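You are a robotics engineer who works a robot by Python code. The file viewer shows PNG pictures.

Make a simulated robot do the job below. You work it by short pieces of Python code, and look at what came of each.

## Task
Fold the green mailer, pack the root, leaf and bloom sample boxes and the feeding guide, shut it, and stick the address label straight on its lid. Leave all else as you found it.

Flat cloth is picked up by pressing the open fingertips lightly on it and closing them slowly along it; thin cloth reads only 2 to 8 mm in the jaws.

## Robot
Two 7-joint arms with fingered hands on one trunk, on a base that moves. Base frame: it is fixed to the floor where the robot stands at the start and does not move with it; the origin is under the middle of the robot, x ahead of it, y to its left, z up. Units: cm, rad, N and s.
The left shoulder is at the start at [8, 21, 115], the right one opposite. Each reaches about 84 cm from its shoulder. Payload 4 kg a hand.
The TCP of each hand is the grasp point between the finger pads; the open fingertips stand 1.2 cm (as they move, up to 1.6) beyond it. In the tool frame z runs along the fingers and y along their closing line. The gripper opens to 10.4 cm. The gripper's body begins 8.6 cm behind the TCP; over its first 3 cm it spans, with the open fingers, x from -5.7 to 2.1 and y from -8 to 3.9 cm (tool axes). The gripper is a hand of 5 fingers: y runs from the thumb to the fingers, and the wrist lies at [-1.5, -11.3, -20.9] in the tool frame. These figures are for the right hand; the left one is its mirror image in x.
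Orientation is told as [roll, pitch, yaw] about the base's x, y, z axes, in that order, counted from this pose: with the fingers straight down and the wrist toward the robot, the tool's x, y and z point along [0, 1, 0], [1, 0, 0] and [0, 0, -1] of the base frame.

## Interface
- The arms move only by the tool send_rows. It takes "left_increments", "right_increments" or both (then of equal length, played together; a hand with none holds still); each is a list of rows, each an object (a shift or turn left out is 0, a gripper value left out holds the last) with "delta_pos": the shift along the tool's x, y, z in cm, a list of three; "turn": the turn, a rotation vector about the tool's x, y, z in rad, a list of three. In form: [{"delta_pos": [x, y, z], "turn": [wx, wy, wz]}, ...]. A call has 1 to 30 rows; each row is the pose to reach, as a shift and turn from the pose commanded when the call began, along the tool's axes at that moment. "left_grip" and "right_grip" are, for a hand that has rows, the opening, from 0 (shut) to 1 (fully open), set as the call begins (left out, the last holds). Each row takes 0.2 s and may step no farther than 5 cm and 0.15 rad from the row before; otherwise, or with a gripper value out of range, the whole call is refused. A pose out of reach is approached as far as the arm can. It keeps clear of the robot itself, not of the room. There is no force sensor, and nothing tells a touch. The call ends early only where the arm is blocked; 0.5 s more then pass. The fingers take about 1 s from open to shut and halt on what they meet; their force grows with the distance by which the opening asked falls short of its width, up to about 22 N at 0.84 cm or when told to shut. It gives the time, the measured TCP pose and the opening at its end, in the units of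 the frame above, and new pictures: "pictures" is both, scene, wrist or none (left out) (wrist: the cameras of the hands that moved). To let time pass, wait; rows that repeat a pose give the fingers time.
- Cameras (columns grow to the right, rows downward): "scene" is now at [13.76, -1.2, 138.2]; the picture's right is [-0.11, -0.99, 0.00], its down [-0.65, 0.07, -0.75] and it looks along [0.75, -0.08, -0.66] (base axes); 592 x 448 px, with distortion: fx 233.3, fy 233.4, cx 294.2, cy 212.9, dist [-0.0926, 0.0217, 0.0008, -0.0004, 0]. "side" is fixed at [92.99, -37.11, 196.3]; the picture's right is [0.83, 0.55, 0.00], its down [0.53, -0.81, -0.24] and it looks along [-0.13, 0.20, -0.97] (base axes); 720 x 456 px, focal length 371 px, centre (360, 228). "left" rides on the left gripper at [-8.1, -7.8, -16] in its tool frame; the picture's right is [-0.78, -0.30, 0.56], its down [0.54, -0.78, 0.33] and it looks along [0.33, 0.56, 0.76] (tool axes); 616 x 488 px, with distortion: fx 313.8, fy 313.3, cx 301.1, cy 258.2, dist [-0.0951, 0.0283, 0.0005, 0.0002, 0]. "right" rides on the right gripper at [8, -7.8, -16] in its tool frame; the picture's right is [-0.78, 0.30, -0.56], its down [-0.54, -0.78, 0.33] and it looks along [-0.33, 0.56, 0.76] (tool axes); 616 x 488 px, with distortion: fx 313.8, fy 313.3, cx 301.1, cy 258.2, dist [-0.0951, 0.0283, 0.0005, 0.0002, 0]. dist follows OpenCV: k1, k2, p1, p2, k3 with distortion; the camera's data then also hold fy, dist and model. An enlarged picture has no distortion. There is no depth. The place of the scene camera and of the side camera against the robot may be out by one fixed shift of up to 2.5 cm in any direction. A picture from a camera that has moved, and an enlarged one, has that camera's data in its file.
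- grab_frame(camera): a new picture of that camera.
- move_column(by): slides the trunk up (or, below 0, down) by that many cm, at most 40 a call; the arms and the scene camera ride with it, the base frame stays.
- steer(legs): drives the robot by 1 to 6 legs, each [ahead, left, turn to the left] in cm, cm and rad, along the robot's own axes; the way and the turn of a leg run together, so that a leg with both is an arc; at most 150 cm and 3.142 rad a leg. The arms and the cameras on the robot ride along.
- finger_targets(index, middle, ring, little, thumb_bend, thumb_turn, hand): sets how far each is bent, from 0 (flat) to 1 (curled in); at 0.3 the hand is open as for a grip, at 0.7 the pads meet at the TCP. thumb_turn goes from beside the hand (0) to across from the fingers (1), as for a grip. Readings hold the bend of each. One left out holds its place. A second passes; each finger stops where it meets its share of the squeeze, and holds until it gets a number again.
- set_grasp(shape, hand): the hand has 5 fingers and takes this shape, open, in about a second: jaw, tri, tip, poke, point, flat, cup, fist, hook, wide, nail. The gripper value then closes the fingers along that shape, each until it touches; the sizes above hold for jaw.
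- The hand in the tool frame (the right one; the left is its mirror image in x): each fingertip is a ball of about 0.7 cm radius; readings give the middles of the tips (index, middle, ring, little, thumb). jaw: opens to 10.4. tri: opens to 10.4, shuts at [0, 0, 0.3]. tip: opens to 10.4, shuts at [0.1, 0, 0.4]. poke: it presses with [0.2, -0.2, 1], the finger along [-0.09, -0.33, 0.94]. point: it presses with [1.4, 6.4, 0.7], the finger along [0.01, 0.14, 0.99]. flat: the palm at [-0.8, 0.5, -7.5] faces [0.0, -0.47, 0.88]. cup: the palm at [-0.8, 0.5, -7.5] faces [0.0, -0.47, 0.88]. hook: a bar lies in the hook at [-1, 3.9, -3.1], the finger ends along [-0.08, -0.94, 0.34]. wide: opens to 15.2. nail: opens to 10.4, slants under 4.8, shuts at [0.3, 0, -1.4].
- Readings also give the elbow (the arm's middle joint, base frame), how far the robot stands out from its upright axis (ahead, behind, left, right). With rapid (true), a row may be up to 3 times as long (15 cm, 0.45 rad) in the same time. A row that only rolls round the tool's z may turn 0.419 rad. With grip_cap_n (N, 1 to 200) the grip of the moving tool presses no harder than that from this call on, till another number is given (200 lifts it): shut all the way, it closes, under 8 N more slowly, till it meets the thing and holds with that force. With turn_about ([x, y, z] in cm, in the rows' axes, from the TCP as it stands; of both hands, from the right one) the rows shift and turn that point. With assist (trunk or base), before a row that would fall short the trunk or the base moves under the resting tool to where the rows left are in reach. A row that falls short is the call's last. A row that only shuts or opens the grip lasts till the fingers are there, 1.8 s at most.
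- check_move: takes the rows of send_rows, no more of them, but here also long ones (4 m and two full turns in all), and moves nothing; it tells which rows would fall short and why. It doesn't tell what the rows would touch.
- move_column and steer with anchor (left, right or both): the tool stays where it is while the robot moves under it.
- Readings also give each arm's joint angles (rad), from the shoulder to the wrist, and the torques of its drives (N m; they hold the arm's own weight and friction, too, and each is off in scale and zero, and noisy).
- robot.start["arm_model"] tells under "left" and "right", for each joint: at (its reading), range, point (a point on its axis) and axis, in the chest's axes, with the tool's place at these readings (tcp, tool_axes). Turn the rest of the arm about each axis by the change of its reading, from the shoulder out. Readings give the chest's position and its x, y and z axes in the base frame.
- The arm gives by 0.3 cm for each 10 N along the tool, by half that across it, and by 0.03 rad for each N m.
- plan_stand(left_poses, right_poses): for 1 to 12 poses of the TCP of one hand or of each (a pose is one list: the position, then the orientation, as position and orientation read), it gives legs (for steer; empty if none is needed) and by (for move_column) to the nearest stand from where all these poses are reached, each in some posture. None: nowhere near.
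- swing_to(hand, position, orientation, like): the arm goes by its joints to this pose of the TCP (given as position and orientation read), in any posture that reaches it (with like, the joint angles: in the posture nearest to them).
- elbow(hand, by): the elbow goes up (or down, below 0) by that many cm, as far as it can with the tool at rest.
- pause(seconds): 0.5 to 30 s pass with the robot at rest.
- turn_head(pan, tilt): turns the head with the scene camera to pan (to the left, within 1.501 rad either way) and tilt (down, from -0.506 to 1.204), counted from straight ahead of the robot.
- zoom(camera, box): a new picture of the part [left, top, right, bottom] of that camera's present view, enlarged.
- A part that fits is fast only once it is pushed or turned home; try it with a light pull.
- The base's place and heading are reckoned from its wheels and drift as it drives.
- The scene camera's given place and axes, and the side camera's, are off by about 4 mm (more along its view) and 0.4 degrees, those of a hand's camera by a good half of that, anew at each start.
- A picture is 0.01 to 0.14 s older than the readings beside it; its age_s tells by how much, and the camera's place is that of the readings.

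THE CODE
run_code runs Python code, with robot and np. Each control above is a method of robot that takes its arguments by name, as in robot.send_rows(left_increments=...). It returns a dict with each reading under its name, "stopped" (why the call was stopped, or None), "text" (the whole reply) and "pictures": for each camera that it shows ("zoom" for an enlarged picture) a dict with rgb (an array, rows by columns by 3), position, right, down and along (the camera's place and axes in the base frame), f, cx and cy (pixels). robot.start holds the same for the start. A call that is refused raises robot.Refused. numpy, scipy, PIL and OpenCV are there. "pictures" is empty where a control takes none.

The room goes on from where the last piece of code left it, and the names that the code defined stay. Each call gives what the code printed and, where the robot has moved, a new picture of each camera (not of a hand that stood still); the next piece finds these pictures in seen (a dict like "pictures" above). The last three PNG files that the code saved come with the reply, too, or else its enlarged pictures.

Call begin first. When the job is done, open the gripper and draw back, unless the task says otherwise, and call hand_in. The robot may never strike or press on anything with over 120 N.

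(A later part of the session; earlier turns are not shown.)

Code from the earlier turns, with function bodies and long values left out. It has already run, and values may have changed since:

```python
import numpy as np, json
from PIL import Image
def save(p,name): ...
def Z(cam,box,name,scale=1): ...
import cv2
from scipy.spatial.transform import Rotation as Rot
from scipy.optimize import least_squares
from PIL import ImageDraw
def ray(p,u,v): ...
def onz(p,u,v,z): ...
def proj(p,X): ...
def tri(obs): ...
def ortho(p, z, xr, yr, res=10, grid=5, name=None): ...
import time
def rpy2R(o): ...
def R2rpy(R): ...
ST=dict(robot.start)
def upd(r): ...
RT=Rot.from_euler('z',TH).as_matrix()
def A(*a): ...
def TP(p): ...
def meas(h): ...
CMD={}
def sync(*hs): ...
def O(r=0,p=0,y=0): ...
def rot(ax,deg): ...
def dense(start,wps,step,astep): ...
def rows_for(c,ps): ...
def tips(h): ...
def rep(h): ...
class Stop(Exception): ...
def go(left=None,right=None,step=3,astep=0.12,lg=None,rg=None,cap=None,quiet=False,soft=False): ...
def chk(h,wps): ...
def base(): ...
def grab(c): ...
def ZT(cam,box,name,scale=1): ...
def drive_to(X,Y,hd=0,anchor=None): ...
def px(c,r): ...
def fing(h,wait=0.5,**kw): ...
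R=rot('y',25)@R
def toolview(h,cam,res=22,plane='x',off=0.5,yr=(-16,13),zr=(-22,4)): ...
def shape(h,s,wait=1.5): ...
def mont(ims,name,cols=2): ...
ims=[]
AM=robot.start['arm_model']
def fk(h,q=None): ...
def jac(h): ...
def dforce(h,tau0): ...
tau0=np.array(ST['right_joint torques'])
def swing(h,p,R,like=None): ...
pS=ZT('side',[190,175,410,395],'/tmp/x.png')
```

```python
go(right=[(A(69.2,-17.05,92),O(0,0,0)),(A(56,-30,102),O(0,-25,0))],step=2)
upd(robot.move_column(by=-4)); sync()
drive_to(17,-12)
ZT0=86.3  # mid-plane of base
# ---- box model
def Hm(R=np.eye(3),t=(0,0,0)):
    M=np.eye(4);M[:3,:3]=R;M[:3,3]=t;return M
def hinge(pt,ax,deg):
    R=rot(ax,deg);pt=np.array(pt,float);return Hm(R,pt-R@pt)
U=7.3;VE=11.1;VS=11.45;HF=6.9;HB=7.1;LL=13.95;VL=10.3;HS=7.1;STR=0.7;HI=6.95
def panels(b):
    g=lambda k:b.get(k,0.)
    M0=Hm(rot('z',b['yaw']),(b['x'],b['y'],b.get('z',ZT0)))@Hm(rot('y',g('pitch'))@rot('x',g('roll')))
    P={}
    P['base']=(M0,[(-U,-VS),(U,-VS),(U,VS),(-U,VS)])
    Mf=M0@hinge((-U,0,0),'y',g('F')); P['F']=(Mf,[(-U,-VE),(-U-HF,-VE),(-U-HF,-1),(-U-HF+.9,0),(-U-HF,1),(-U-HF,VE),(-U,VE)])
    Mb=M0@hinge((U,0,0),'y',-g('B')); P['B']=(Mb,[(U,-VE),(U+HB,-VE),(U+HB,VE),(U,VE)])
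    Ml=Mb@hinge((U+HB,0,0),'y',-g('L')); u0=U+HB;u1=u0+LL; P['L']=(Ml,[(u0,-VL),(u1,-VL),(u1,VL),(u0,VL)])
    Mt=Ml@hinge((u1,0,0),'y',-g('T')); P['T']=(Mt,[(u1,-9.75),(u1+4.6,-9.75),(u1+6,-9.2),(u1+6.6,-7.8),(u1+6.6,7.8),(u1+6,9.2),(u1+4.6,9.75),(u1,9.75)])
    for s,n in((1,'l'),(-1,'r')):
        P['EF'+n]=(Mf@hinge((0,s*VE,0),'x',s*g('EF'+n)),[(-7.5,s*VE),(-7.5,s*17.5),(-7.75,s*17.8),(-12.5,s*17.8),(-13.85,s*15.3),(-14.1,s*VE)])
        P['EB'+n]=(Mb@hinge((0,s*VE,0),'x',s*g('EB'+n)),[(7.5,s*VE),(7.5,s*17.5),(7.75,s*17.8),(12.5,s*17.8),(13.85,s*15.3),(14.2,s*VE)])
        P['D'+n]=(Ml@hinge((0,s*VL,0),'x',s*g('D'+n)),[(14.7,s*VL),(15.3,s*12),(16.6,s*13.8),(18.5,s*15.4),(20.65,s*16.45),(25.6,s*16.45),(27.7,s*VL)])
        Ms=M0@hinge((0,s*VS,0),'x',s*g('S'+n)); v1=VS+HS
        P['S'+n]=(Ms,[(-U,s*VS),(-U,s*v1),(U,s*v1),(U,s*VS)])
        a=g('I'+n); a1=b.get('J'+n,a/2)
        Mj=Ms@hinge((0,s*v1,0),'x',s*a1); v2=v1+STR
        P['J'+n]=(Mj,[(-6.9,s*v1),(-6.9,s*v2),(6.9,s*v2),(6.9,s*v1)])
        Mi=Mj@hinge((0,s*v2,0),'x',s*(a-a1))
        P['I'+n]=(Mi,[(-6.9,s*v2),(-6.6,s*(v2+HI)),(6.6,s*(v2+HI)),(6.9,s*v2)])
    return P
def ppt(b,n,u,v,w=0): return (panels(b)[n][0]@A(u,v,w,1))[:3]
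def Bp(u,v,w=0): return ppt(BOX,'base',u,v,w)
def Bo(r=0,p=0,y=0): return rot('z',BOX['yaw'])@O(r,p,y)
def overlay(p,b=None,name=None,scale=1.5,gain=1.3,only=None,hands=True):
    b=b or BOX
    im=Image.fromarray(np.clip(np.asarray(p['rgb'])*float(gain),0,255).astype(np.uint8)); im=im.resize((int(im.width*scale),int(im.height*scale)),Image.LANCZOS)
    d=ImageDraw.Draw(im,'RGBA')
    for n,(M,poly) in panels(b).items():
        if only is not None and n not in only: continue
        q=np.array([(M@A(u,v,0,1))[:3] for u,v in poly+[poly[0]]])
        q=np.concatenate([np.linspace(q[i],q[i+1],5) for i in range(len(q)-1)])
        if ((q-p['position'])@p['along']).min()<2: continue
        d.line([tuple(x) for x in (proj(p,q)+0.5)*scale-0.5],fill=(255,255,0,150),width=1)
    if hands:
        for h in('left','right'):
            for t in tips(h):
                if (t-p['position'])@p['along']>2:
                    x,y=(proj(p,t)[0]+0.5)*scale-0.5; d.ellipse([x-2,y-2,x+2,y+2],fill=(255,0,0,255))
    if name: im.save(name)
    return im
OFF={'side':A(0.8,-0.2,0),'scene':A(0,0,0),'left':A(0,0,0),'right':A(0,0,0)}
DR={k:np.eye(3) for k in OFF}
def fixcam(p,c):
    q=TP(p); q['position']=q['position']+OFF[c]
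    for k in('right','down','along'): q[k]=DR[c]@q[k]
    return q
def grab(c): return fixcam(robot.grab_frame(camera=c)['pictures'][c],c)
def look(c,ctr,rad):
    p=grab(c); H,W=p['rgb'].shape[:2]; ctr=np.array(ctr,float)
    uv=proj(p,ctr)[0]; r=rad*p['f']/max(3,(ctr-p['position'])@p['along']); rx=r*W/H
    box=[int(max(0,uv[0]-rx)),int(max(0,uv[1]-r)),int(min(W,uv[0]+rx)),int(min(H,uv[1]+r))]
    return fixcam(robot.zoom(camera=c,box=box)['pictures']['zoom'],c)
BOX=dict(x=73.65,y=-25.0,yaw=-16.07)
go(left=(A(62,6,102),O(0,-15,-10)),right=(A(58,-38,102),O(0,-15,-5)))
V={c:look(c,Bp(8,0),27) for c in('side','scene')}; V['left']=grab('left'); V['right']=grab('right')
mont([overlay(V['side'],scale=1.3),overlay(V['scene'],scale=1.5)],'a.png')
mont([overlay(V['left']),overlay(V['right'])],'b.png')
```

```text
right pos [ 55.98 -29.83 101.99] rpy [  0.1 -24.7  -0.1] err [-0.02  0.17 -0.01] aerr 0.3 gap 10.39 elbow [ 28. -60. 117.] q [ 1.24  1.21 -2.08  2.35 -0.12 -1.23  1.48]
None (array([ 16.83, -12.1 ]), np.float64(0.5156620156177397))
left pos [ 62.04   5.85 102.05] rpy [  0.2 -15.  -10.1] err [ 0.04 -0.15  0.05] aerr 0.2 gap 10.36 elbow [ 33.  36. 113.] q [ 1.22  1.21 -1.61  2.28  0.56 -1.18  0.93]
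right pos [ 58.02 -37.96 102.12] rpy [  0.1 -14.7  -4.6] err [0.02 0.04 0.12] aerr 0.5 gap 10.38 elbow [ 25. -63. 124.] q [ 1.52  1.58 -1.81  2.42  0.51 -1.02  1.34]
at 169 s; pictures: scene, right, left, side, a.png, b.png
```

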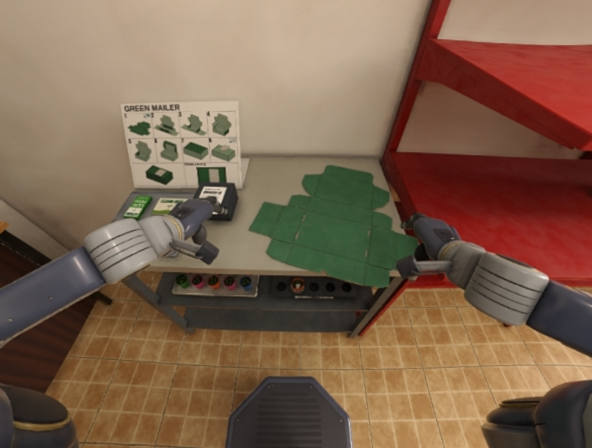

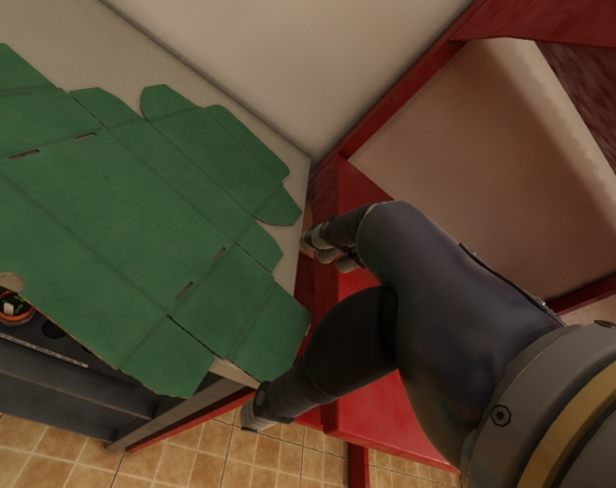

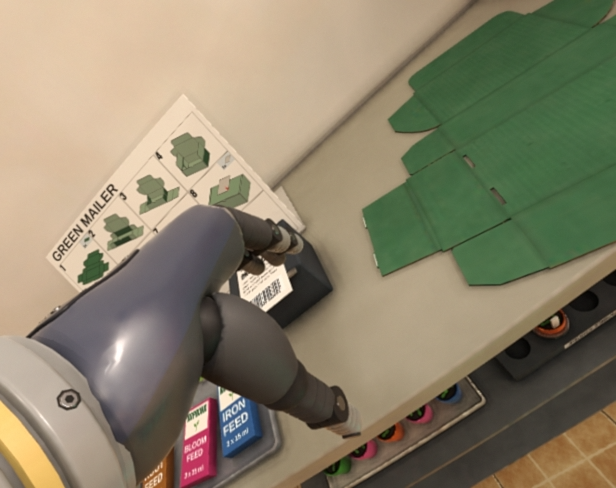

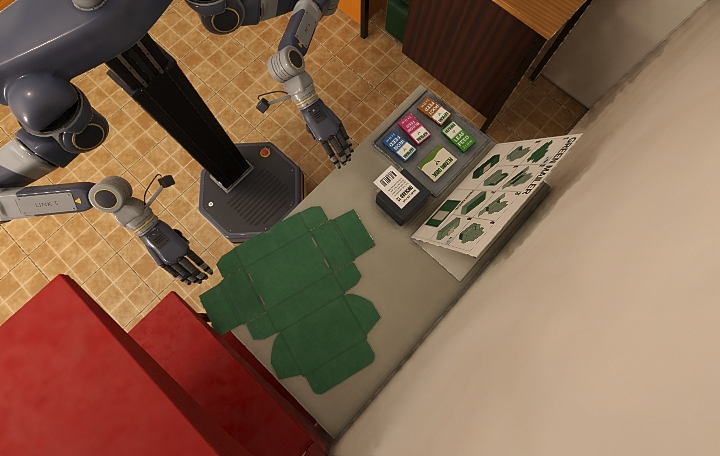

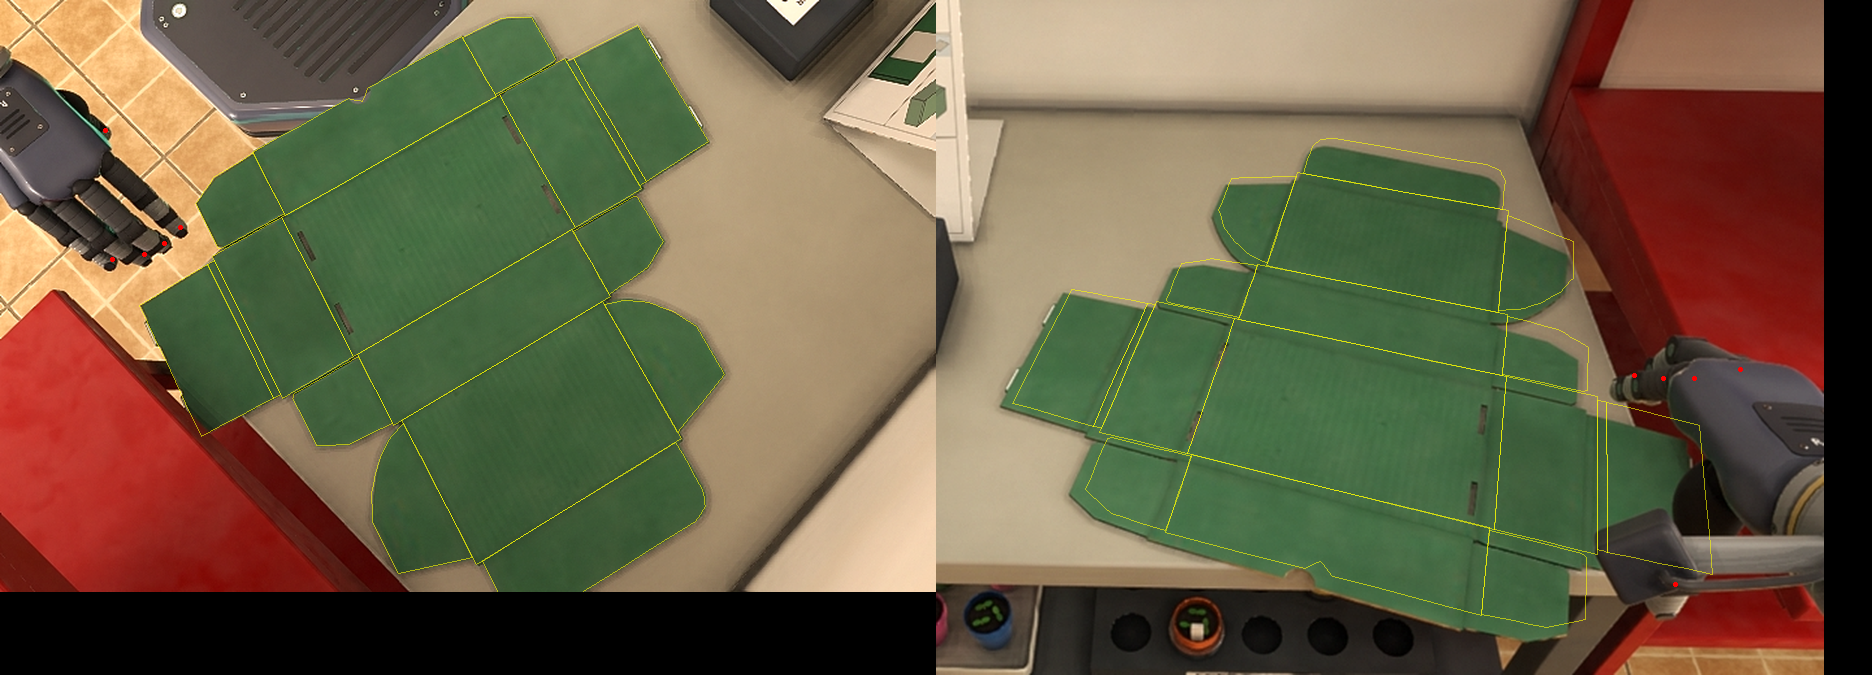

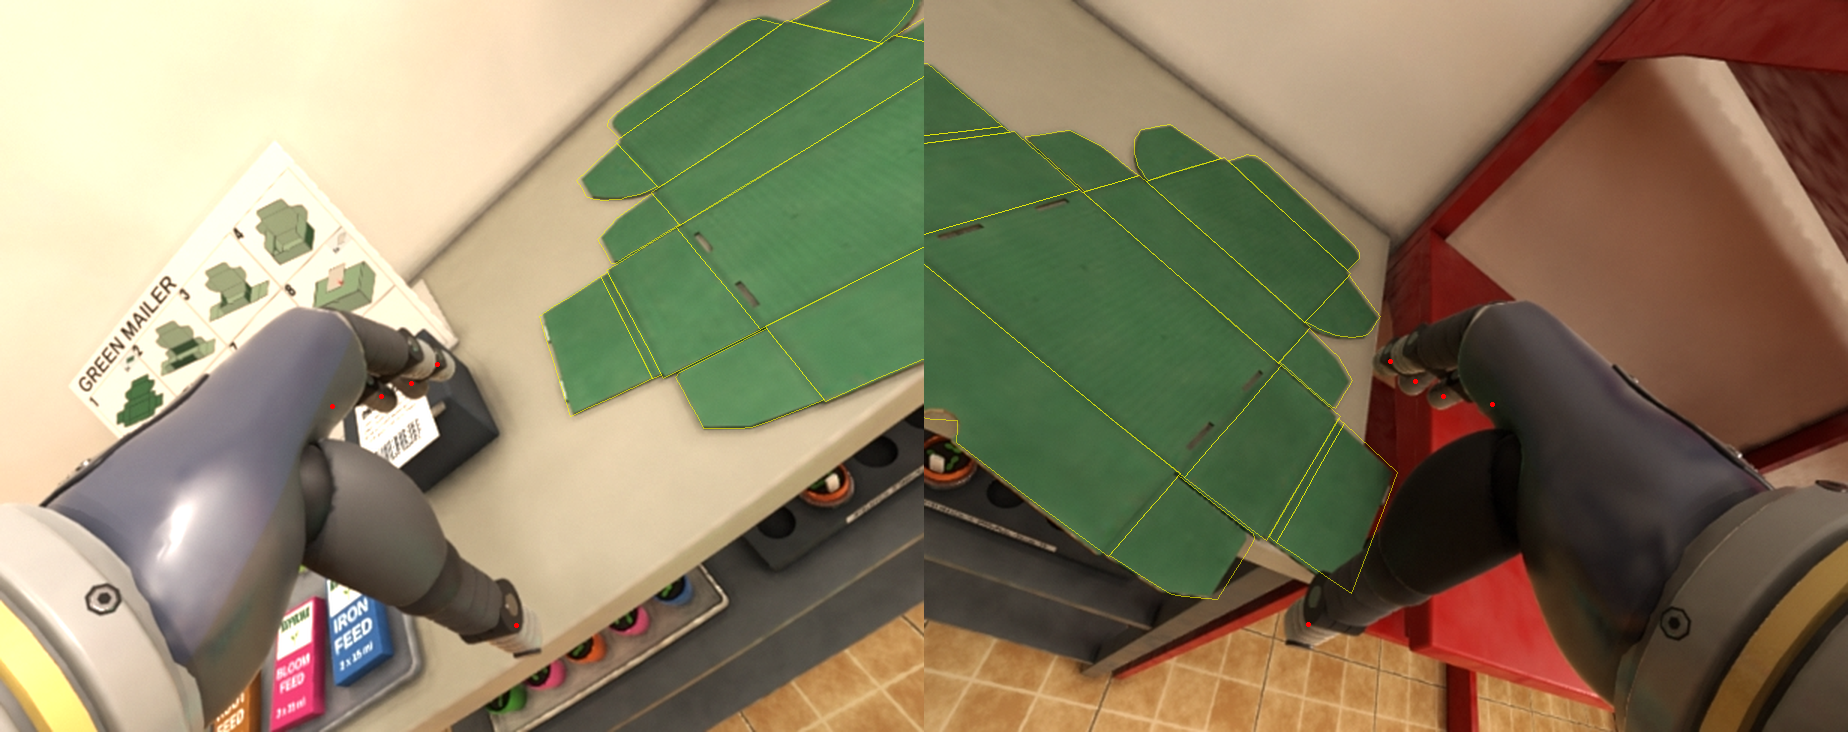

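```python
obs=[((1000,406),(-6.6,26.2)),((1064,293),(6.6,26.2)),((1069,494),(-12.5,17.8)),((1224,184),(25.6,16.45)),((1568,255),(25.6,-16.45)),((1577,359),(12.5,-17.8)),((1567,635),(-12.5,-17.8))]
def res(x):
    p=dict(V['scene']); p['position']=p['position']+x[:3]; Rr=Rot.from_rotvec(x[3:]).as_matrix()
    for k in('right','down','along'): p[k]=Rr@p[k]
    return np.concatenate([proj(p,Bp(*uv,0.1))[0]-(A(a-936,b)+.5)/1.5+.5 for (a,b),uv in obs]+[x[3:]/0.007,x[:3]/2])
s_=least_squares(res,np.zeros(6)); print(s_.x,np.degrees(s_.x[3:]),s_.fun)
OFF['scene']=s_.x[:3]; DR['scene']=Rot.from_rotvec(s_.x[3:]).as_matrix()
def tp(h,i): return np.array(ST[h+'_fingertips'][i],float)
def at(h,i,P,R):
    t=tp(h,i) if isinstance(i,int) else np.array(i,float)
    return (np.array(P,float)-R@t,R)
def press(h,dirv=(0,0,-1),F=6,maxd=1.5,st=0.15,verbose=True):
    tau0=np.array(ST[h+'_joint torques']); d=np.array(dirv,float); d/=np.linalg.norm(d); p0,R=CMD[h]; log=[]
    for k in np.arange(st,maxd+1e-6,st):
        go(**{h:(p0+d*k,R)},quiet=True); f=-dforce(h,tau0)@d; log.append((round(float(k),2),round(float(f),1)))
        if f>F: break
    if verbose: print(h,'press',log,'tips z',tips(h)[:,2])
    return log
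shape('right','flat',0)
go(left=(Bp(-0.5,3,9),O(0,0,-75)),lg=0.12)
go(left=(Bp(-0.5,3,1.8),O(0,0,-75)),step=2)
press('left',F=7)
print(ST['right_fingertips'])
Rr=Bo(0,-37,0)
print(chk('right',[at('right',1,Bp(-19,-8,4),Rr),at('right',1,Bp(-17,-8,-1.6),Rr),at('right',1,Bp(-12.8,-8,-1.6),Rr)]))
go(right=[at('right',1,Bp(-21,-8,6),Rr),at('right',1,Bp(-17,-8,-1.6),Rr)])
go(right=[at('right',1,Bp(-12.9,-8,-1.6),Rr)],step=1.5)
print(tips('right'))
```

```text
[ 0.38 -1.26  0.36 -0.01 -0.    0.02] [-0.44 -0.05  0.88] [-0.3   0.29 -1.07  0.08  0.58  0.48  1.09  0.04 -0.87 -0.89  0.5   0.68  0.08 -0.68 -1.1  -0.13  2.19  0.19 -0.63  0.18]
left pos [ 73.86 -22.06  95.29] rpy [ -0.1   0.4 -75.1] err [-0.14 -0.08 -0.01] aerr 0.4 gap 1.26 elbow [ 54.  13. 116.] q [ 0.06  1.34 -1.41  0.94  1.61 -0.99 -0.56]
left pos [ 73.84 -22.09  88.29] rpy [ -0.1   0.4 -75.1] err [-0.16 -0.11  0.19] aerr 0.4 gap 1.26 elbow [ 53.  12. 113.] q [ 0.03  1.23 -1.45  0.84  1.61 -0.89 -0.66]
left press [(0.15, 2.0), (0.3, 1.7), (0.45, 1.5), (0.6, 1.2), (0.75, 3.9), (0.9, 7.7)] tips z [87.08 87.14 87.56 88.74 87.19]
[[1.21, 9.6, -2.48], [-1.01, 10.54, -2.03], [-3.25, 9.74, -2.38], [-5.5, 7.38, -3.71], [3.98, 5.5, -4.74]]
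right hand would fall short: row 1, 2, 3 (row 1: joint 3 at its end (1 is at the shoulder); short by 15.0 cm and 0.244 rad; another posture of the arm reaches the last pose; with assist the robot looks for a place from which the rows are in reach)
right fingertips at the last pose, as now bent (base frame): [[53.1, -36.5, 84.6], [53.1, -38.9, 84.8], [51.3, -40.6, 84.6], [48.0, -41.4, 84.3], [50.3, -32.0, 83.9]]
right pos [ 52.37 -32.07  94.56] rpy [ -0.3 -24.2  -9.4] err [ 3.91 -7.05 17.82] aerr 14.4 gap 9.58 elbow [ 32. -60. 112.] q [ 1.3   1.14 -2.56  2.46 -0.53 -1.57  1.74]
right pos [ 56.37 -32.71  93.69] rpy [ -0.5 -24.2  -9.2] err [ 3.96 -6.55 16.95] aerr 14.4 gap 9.58 elbow [ 32. -60. 113.] q [ 1.29  1.17 -2.39  2.36 -0.39 -1.43  1.71]
[[ 64.2  -32.73  99.88]
 [ 64.87 -35.09  99.88]
 [ 63.68 -37.    99.93]
 [ 60.61 -38.93 100.15]
 [ 60.05 -29.23 100.24]]
at 181 s; pictures: scene, right, left, side
```

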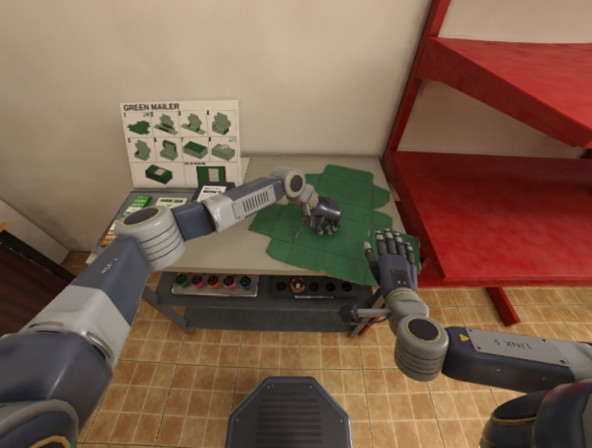

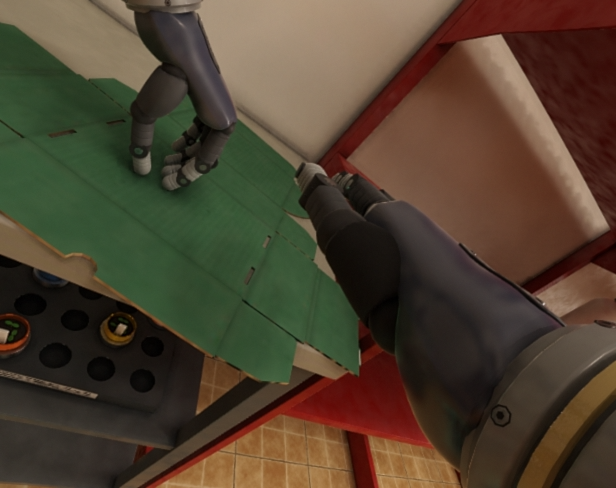

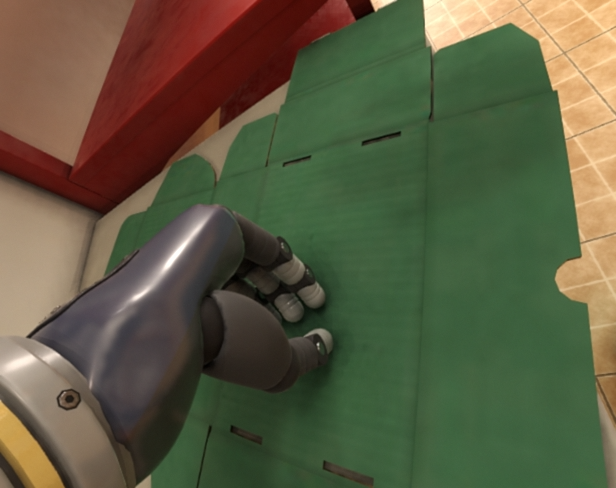

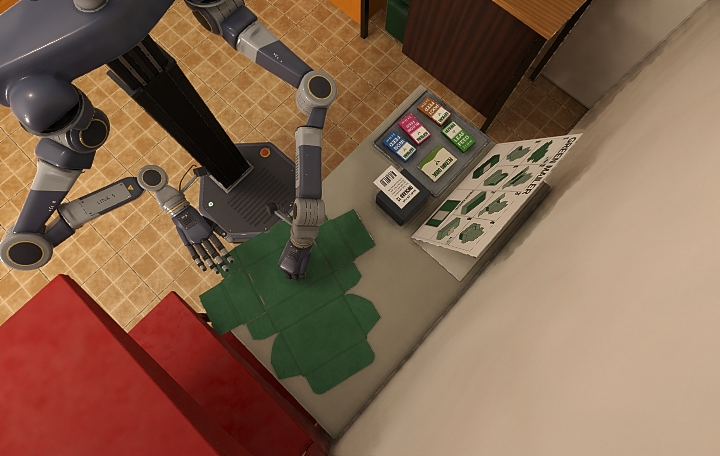

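```python
sync('right')
def go(left=None,right=None,step=3,astep=0.12,lg=None,rg=None,cap=None,quiet=False,soft=False,tol=1.5,check=True):
    P={}
    for h,w in(('left',left),('right',right)):
        if w is None: continue
        if isinstance(w,tuple): w=[w]
        P[h]=dense(CMD[h],w,step,astep)
    n=max(len(v) for v in P.values())
    for h in P: P[h]+= [P[h][-1]]*(n-len(P[h]))
    for i in range(0,n,30):
        kw={h+'_increments':rows_for(CMD[h],P[h][i:i+30]) for h in P}
        if check and n>1:
            t=robot.check_move(**kw)['text']
            if 'fall short' in t: print(t); raise Stop('would fall short')
        if i==0:
            if lg is not None: kw['left_grip']=lg
            if rg is not None: kw['right_grip']=rg
            if cap is not None: kw['grip_cap_n']=cap
        r=upd(robot.send_rows(**kw))
        for h in P: CMD[h]=P[h][i:i+30][-1]
        bad=any(np.linalg.norm(meas(h)[0]-CMD[h][0])>tol for h in P)
        if r['stopped'] or bad or 'short' in r['text']:
            print('STOPPED',r['stopped'],[l for l in r['text'].split('\n') if 'short' in l or 'block' in l])
            for h in P: rep(h)
            sync(*P)
            if soft: return r
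            raise Stop(r['stopped'])
    if not quiet:
        for h in P: rep(h)
    return r
def ik(h,p,R,q0,w=0.02):
    rg=np.array(AM[h]['range'])
    def f(q):
        _,_,t,Rt=fk(h,q); return np.concatenate([t-p,30*Rot.from_matrix(R.T@Rt).as_rotvec(),w*(q-q0)])
    s=least_squares(f,np.clip(q0,rg[:,0]+.02,rg[:,1]-.02),bounds=(rg[:,0]+.01,rg[:,1]-.01),max_nfev=60)
    return s.x,np.linalg.norm(s.fun[:6])
def postures(h,p,R,n=30,seed=0,show=8):
    rs=np.random.RandomState(seed); rg=np.array(AM[h]['range']); out=[]
    for i in range(n):
        q0=rs.uniform([-0.5,0,-2.2,0.5,-2,-1.8,-2.5],[1.7,1.7,0.5,2.3,2,0.5,2.5])
        q,e=ik(h,p,R,q0)
        if e<0.2:
            m=np.minimum(q-rg[:,0],rg[:,1]-q).min()
            if all(np.linalg.norm(q-o[1])>0.5 for o in out): out.append((m,q,fk(h,q)[0][3]))
    out.sort(key=lambda o:-o[0])
    for m,q,e in out[:show]: print('margin %.2f'%m,q,'elbow',e.round(0))
    return out
Rr=Bo(0,-37,0)
t0=time.time(); o=postures('right',*at('right',1,Bp(-17,-8,-1.6),Rr)); print(time.time()-t0)
print(chk('right',CMD['right']))
```

```text
margin 0.64 [-1.   -0.49 -0.17  1.62 -1.44 -1.37  1.97] elbow [ 17. -46.  97.]
margin 0.57 [-0.4  -0.58 -0.39  1.62 -1.75 -1.05  1.98] elbow [  9. -41.  99.]
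margin 0.43 [ 0.11 -0.73 -0.47  1.62 -2.18 -0.74  2.14] elbow [  4. -32. 102.]
margin 0.38 [ 0.24 -0.77 -0.47  1.62  0.79  0.66 -0.9 ] elbow [  3. -29. 103.]
margin 0.29 [ 0.49 -0.86 -0.44  1.62  0.35  0.55 -0.6 ] elbow [  3. -23. 105.]
margin 0.21 [ 0.72 -0.94 -0.4   1.62 -0.17  0.54 -0.21] elbow [  5. -17. 107.]
margin 0.01 [ 1.75 -1.14 -0.    1.62  1.54 -1.27 -2.64] elbow [ 30.  -5. 112.]
6.7258360385894775
every row is in reach
right fingertips at the last pose, as now bent (base frame): [[57.4, -43.4, 100.0], [57.7, -45.8, 100.0], [56.1, -47.6, 100.0], [52.8, -48.9, 100.3], [54.0, -39.2, 100.3]]
at 181 s; pictures: scene, side
```

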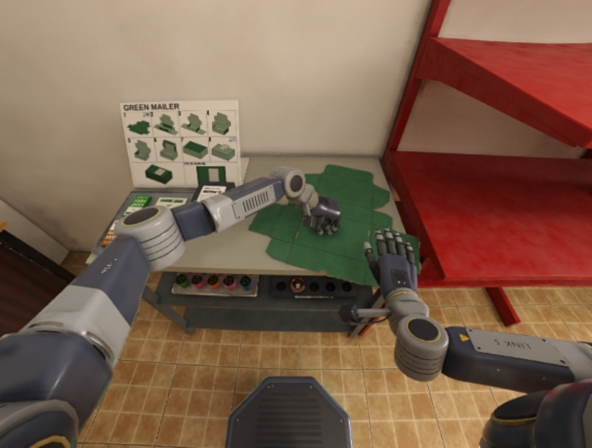

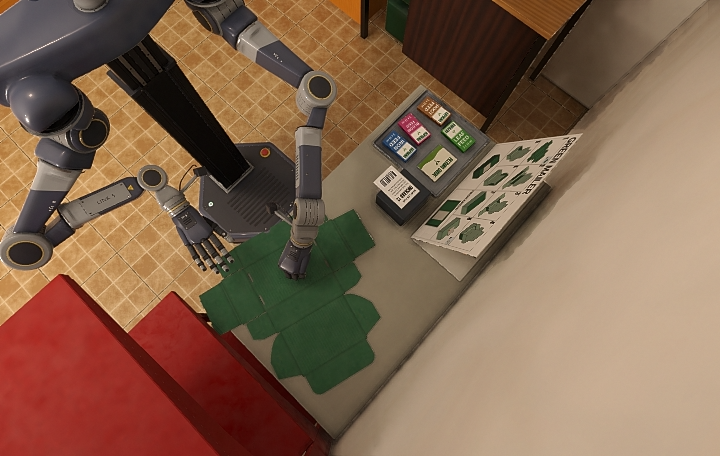

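```python
go(right=(A(52,-32,96),O(0,-24,-9)))
r=upd(robot.elbow(hand='right',by=-18)); sync('right'); rep('right')
print(chk('right',[at('right',1,Bp(-21,-8,6),Rr),at('right',1,Bp(-17,-8,-1.6),Rr),at('right',1,Bp(-12.8,-8,-1.6),Rr)]))
```

```text
right pos [ 51.76 -32.02  96.11] rpy [ -0.4 -23.9  -8.9] err [-0.24 -0.02  0.11] aerr 0.4 gap 9.58 elbow [ 31. -60. 113.] q [ 1.32  1.16 -2.55  2.51 -0.52 -1.58  1.72]
right pos [ 51.75 -31.98  96.13] rpy [ -0.4 -23.9  -8.9] err [0. 0. 0.] aerr 0.0 gap 9.58 elbow [ 27. -60. 110.] q [ 1.48  1.06 -2.56  2.51 -0.57 -1.49  1.57]
right hand would fall short: row 1, 2, 3 (row 1: joint 3 at its end (1 is at the shoulder); short by 15.6 cm and 0.244 rad; another posture of the arm reaches the last pose; with assist the robot looks for a place from which the rows are in reach)
right fingertips at the last pose, as now bent (base frame): [[53.4, -36.5, 84.5], [53.4, -39.0, 84.7], [51.6, -40.5, 84.5], [48.3, -41.4, 84.1], [50.6, -32.0, 83.9]]
at 183 s; pictures: scene, right, side
```

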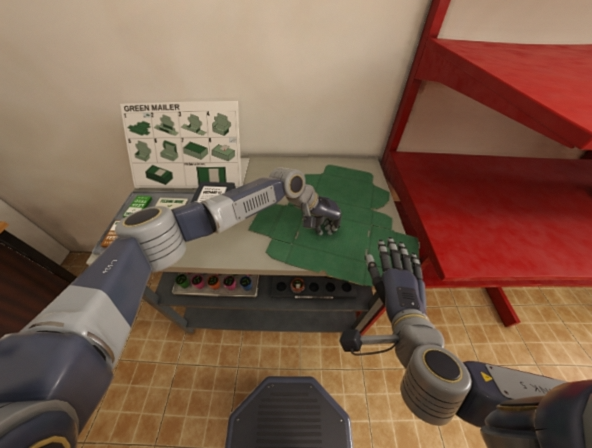

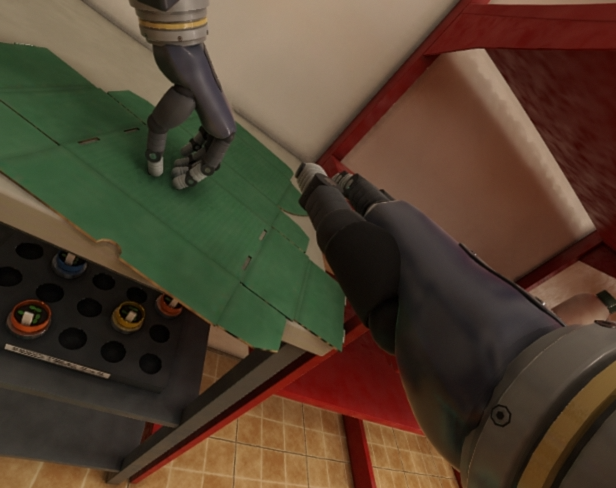

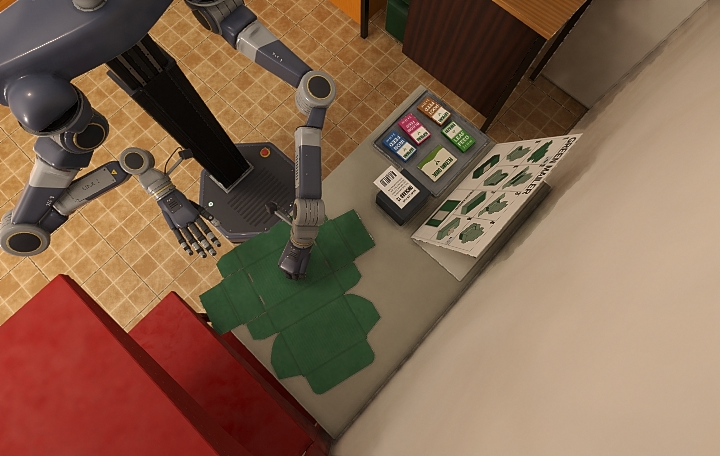

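```python
def rodr(a,t):
    c,s=np.cos(t),np.sin(t);x,y,z=a;C=1-c
    return np.array([[c+x*x*C,x*y*C-z*s,x*z*C+y*s],[y*x*C+z*s,c+y*y*C,y*z*C-x*s],[z*x*C-y*s,z*y*C+x*s,c+z*z*C]])
AMn={h:dict(at=np.array(AM[h]['at']),pt=np.array(AM[h]['point']),ax=np.array(AM[h]['axis'])/np.linalg.norm(AM[h]['axis'],axis=1)[:,None],tcp=np.array(AM[h]['tcp']),Rt=np.array(AM[h]['tool_axes']).T,rg=np.array(AM[h]['range'])) for h in AM}
def fkc(h,q):
    m=AMn[h];dq=q-m['at'];Rm=np.eye(3);t=np.zeros(3);P=np.zeros((7,3));Ax=np.zeros((7,3))
    for i in range(7):
        pt=Rm@m['pt'][i]+t;ax=Rm@m['ax'][i];P[i]=pt;Ax[i]=ax
        Ri=rodr(ax,dq[i]);Rm=Ri@Rm;t=Ri@(t-pt)+pt
    return P,Ax,Rm@m['tcp']+t,Rm@m['Rt']
def chest(): return RT.T@np.array(ST['chest position']),base()[1]
def ikf(h,p,R,q0,ch=None,it=60,cen=0.15):
    c,hd=ch or chest(); Rc=rot('z',hd); p=Rc.T@(np.array(p)-c); R=Rc.T@R
    rg=AMn[h]['rg'];q=np.array(q0,float);mid=rg.mean(1);hw=(rg[:,1]-rg[:,0])/2
    for k in range(it):
        P,Ax,t,Rt=fkc(h,q); E=R@Rt.T; w=0.5*A(E[2,1]-E[1,2],E[0,2]-E[2,0],E[1,0]-E[0,1]); 
        if np.trace(E)<1.5: w=Rot.from_matrix(E).as_rotvec()
        e=np.concatenate([(p-t)/30,w]); J=np.concatenate([np.cross(Ax,t-P).T/30,Ax.T])
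        Ji=J.T@np.linalg.inv(J@J.T+1e-3*np.eye(6)); dq=Ji@e
        if k<it-8:
            mg=np.minimum(q-rg[:,0],rg[:,1]-q); g=-np.sign(q-mid)*np.exp(-mg/0.3)*cen*3
            dq+=g-Ji@(J@g)
        n=np.abs(dq).max(); q=np.clip(q+dq*min(1,0.3/max(n,1e-9)),rg[:,0],rg[:,1])
    P,Ax,t,Rt=fkc(h,q)
    err=np.linalg.norm(p-t)+30*np.linalg.norm(Rot.from_matrix(R@Rt.T).as_rotvec())
    return q,err,np.minimum(q-rg[:,0],rg[:,1]-q).min(),Rc@P[3]+c
qL=np.array(ST['left_joint angles']);qR=A(1.2,1.1,-1.8,2.2,0.2,-1.3,1.1)
for bx in(5,11,17):
  for cz in(105,113,123):
    ch=(A(bx,-12,cz),0)
    s='%d %d'%(bx,cz)
    for yw in(-75,-45):
        q,e,m,el=ikf('left',Bp(-0.5,3,1),O(0,0,yw),qL,ch); s+=' | L%d e%.1f m%.2f'%(yw,e,m)
    for pit,yw in((-37,-16),(-25,-16),(-25,20)):
        q,e,m,el=ikf('right',*at('right',1,Bp(-16,-8,-1.6),O(0,pit,yw)),qR,ch); s+=' | R%d,%d e%.1f m%.2f j2 %.1f'%(pit,yw,e,m,q[1])
    print(s)
```

```text
5 105 | L-75 e20.7 m0.00 | L-45 e0.0 m0.27 | R-37,-16 e0.0 m0.40 j2 0.6 | R-25,-16 e0.0 m0.37 j2 0.3 | R-25,20 e0.0 m0.31 j2 1.3
5 113 | L-75 e18.9 m0.00 | L-45 e0.0 m0.25 | R-37,-16 e0.0 m0.26 j2 0.6 | R-25,-16 e0.0 m0.40 j2 0.6 | R-25,20 e0.0 m0.22 j2 1.2
5 123 | L-75 e29.2 m0.00 | L-45 e8.1 m0.00 | R-37,-16 e0.0 m0.20 j2 0.5 | R-25,-16 e0.0 m0.25 j2 0.6 | R-25,20 e0.0 m0.09 j2 1.0
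11 105 | L-75 e0.0 m0.43 | L-45 e0.0 m0.74 | R-37,-16 e0.0 m0.15 j2 0.6 | R-25,-16 e0.0 m0.20 j2 0.5 | R-25,20 e0.0 m0.16 j2 1.5
11 113 | L-75 e0.0 m0.42 | L-45 e0.0 m0.79 | R-37,-16 e0.0 m0.04 j2 0.7 | R-25,-16 e0.0 m0.16 j2 0.7 | R-25,20 e0.9 m0.00 j2 1.3
11 123 | L-75 e0.0 m0.18 | L-45 e0.0 m0.65 | R-37,-16 e0.7 m0.00 j2 0.6 | R-25,-16 e0.0 m0.04 j2 0.7 | R-25,20 e9.1 m0.00 j2 1.0
17 105 | L-75 e0.0 m0.73 | L-45 e0.0 m0.77 | R-37,-16 e4.0 m0.00 j2 0.7 | R-25,-16 e1.0 m0.00 j2 0.5 | R-25,20 e6.3 m0.00 j2 1.5
17 113 | L-75 e0.0 m0.86 | L-45 e0.0 m0.91 | R-37,-16 e7.4 m0.00 j2 0.7 | R-25,-16 e2.3 m0.00 j2 0.7 | R-25,20 e17.5 m0.00 j2 1.3
17 123 | L-75 e0.0 m0.76 | L-45 e0.0 m1.01 | R-37,-16 e10.3 m0.00 j2 0.6 | R-25,-16 e7.4 m0.00 j2 0.7 | R-25,20 e26.8 m0.00 j2 1.1
at 183 s; pictures: none, as the robot has not moved
```

```python
go(left=(Bp(-3,6,26),O(0,0,-50)),right=(A(58,-32,110),O(0,-20,-9)))
drive_to(10,-12)
upd(robot.move_column(by=-14)); sync(); print(chest())
r=upd(robot.turn_head(pan=-0.1,tilt=0.72))
go(left=(Bp(-0.5,3,9),O(0,0,-62)))
V={c:look(c,Bp(8,0),27) for c in('side','scene')}; V['left']=grab('left'); V['right']=grab('right')
mont([overlay(V['side'],scale=1.3),overlay(V['scene'],scale=1.5)],'a.png')
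mont([overlay(V['left']),overlay(V['right'])],'b.png')
print(chk('right',[at('right',1,Bp(-21,-8,6),Rr),at('right',1,Bp(-17,-8,-1.6),Rr),at('right',1,Bp(-12.8,-8,-1.6),Rr)]))
```

```text
right hand would fall short: row 1, 2, 3, 4, 5, 6, 7, 8, 9 (row 1: the arm would meet the robot's body; short by 2.0 cm and 0.017 rad; another posture of the arm reaches the last pose; with assist the robot looks for a place from which the rows are in reach)
left fingertips at the last pose, as now bent (base frame): [[68.2, -32.3, 112.0], [69.7, -31.3, 112.1], [71.1, -30.6, 112.4], [72.5, -30.0, 113.6], [67.3, -29.5, 112.1]]
right fingertips at the last pose, as now bent (base frame): [[59.7, -43.3, 115.6], [60.0, -45.7, 115.5], [58.4, -47.5, 115.6], [55.2, -48.8, 116.0], [56.3, -39.1, 116.3]]
Traceback (most recent call last):
  File "code20", line 1, in <module>
    go(left=(Bp(-3,6,26),O(0,0,-50)),right=(A(58,-32,110),O(0,-20,-9)))
    ~~^^^^^^^^^^^^^^^^^^^^^^^^^^^^^^^^^^^^^^^^^^^^^^^^^^^^^^^^^^^^^^^^^
  File "code17", line 14, in go
    if 'fall short' in t: print(t); raise Stop('would fall short')
                                    ^^^^^^^^^^^^^^^^^^^^^^^^^^^^^^
Stop: would fall short
at 183 s; pictures: scene, side
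```

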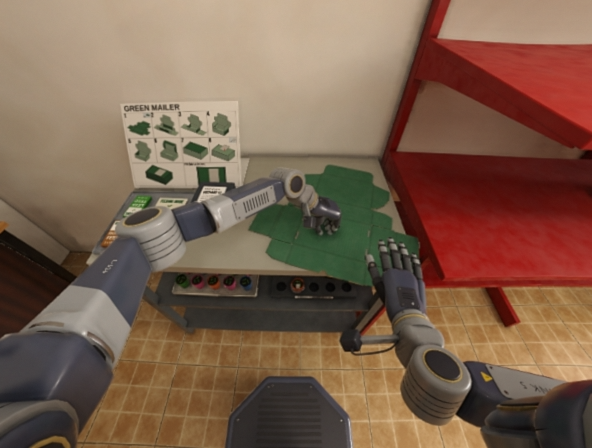

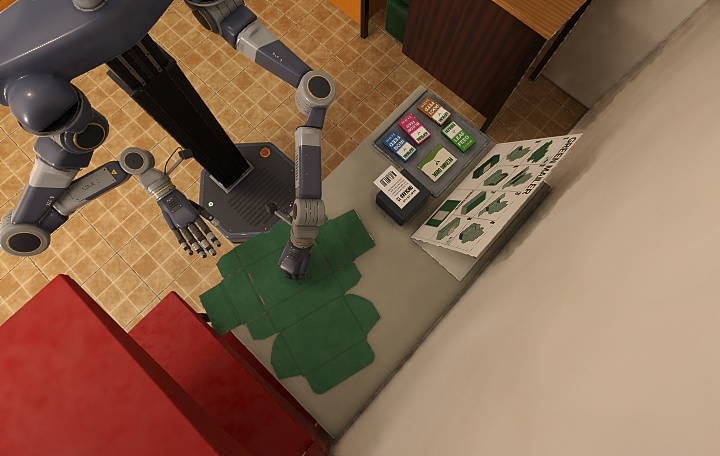

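```python
go(left=(Bp(-3,6,26),O(0,0,-50)))
go(right=[(A(60,-34,97),O(0,-22,-9)),(A(66,-34,108),O(0,-20,-9))])
drive_to(10,-12)
upd(robot.move_column(by=-14)); sync(); print(chest())
r=upd(robot.turn_head(pan=-0.1,tilt=0.72))
go(left=(Bp(-0.5,3,9),O(0,0,-62)))
V={c:look(c,Bp(8,0),27) for c in('side','scene')}; V['left']=grab('left'); V['right']=grab('right')
mont([overlay(V['side'],scale=1.3),overlay(V['scene'],scale=1.5)],'a.png')
mont([overlay(V['left']),overlay(V['right'])],'b.png')
print(chk('right',[at('right',1,Bp(-21,-8,6),Rr),at('right',1,Bp(-17,-8,-1.6),Rr),at('right',1,Bp(-12.8,-8,-1.6),Rr)]))
```

```text
left pos [ 72.39 -18.62 112.48] rpy [  0.1   0.1 -50.1] err [-0.04 -0.22  0.18] aerr 0.2 gap 1.05 elbow [ 53.  18. 127.] q [ 0.22  1.71 -1.39  1.27  1.53 -1.15  0.2 ]
right pos [ 66.17 -33.99 107.99] rpy [  0.5 -20.   -9.3] err [ 0.17  0.01 -0.01] aerr 0.4 gap 9.58 elbow [ 37. -60. 116.] q [ 1.1   1.36 -1.42  2.23  0.55 -1.46  1.21]
None (array([ 10.26, -12.16]), np.float64(0.5729577951308221))
(array([ 10.88, -11.96, 109.11]), np.float64(0.5729577951308221))
left pos [ 73.82 -21.98  95.26] rpy [  0.2   0.  -62.1] err [-0.18 -0.01 -0.04] aerr 0.2 gap 1.05 elbow [ 48.   9. 110.] q [-0.07  1.62 -1.3   0.64  1.63 -1.17 -0.41]
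every row is in reach
right fingertips at the last pose, as now bent (base frame): [[53.1, -36.7, 84.5], [53.1, -39.2, 84.7], [51.3, -40.7, 84.5], [48.0, -41.6, 84.2], [50.3, -32.2, 83.9]]
at 194 s; pictures: scene, right, left, side, a.png, b.png
```

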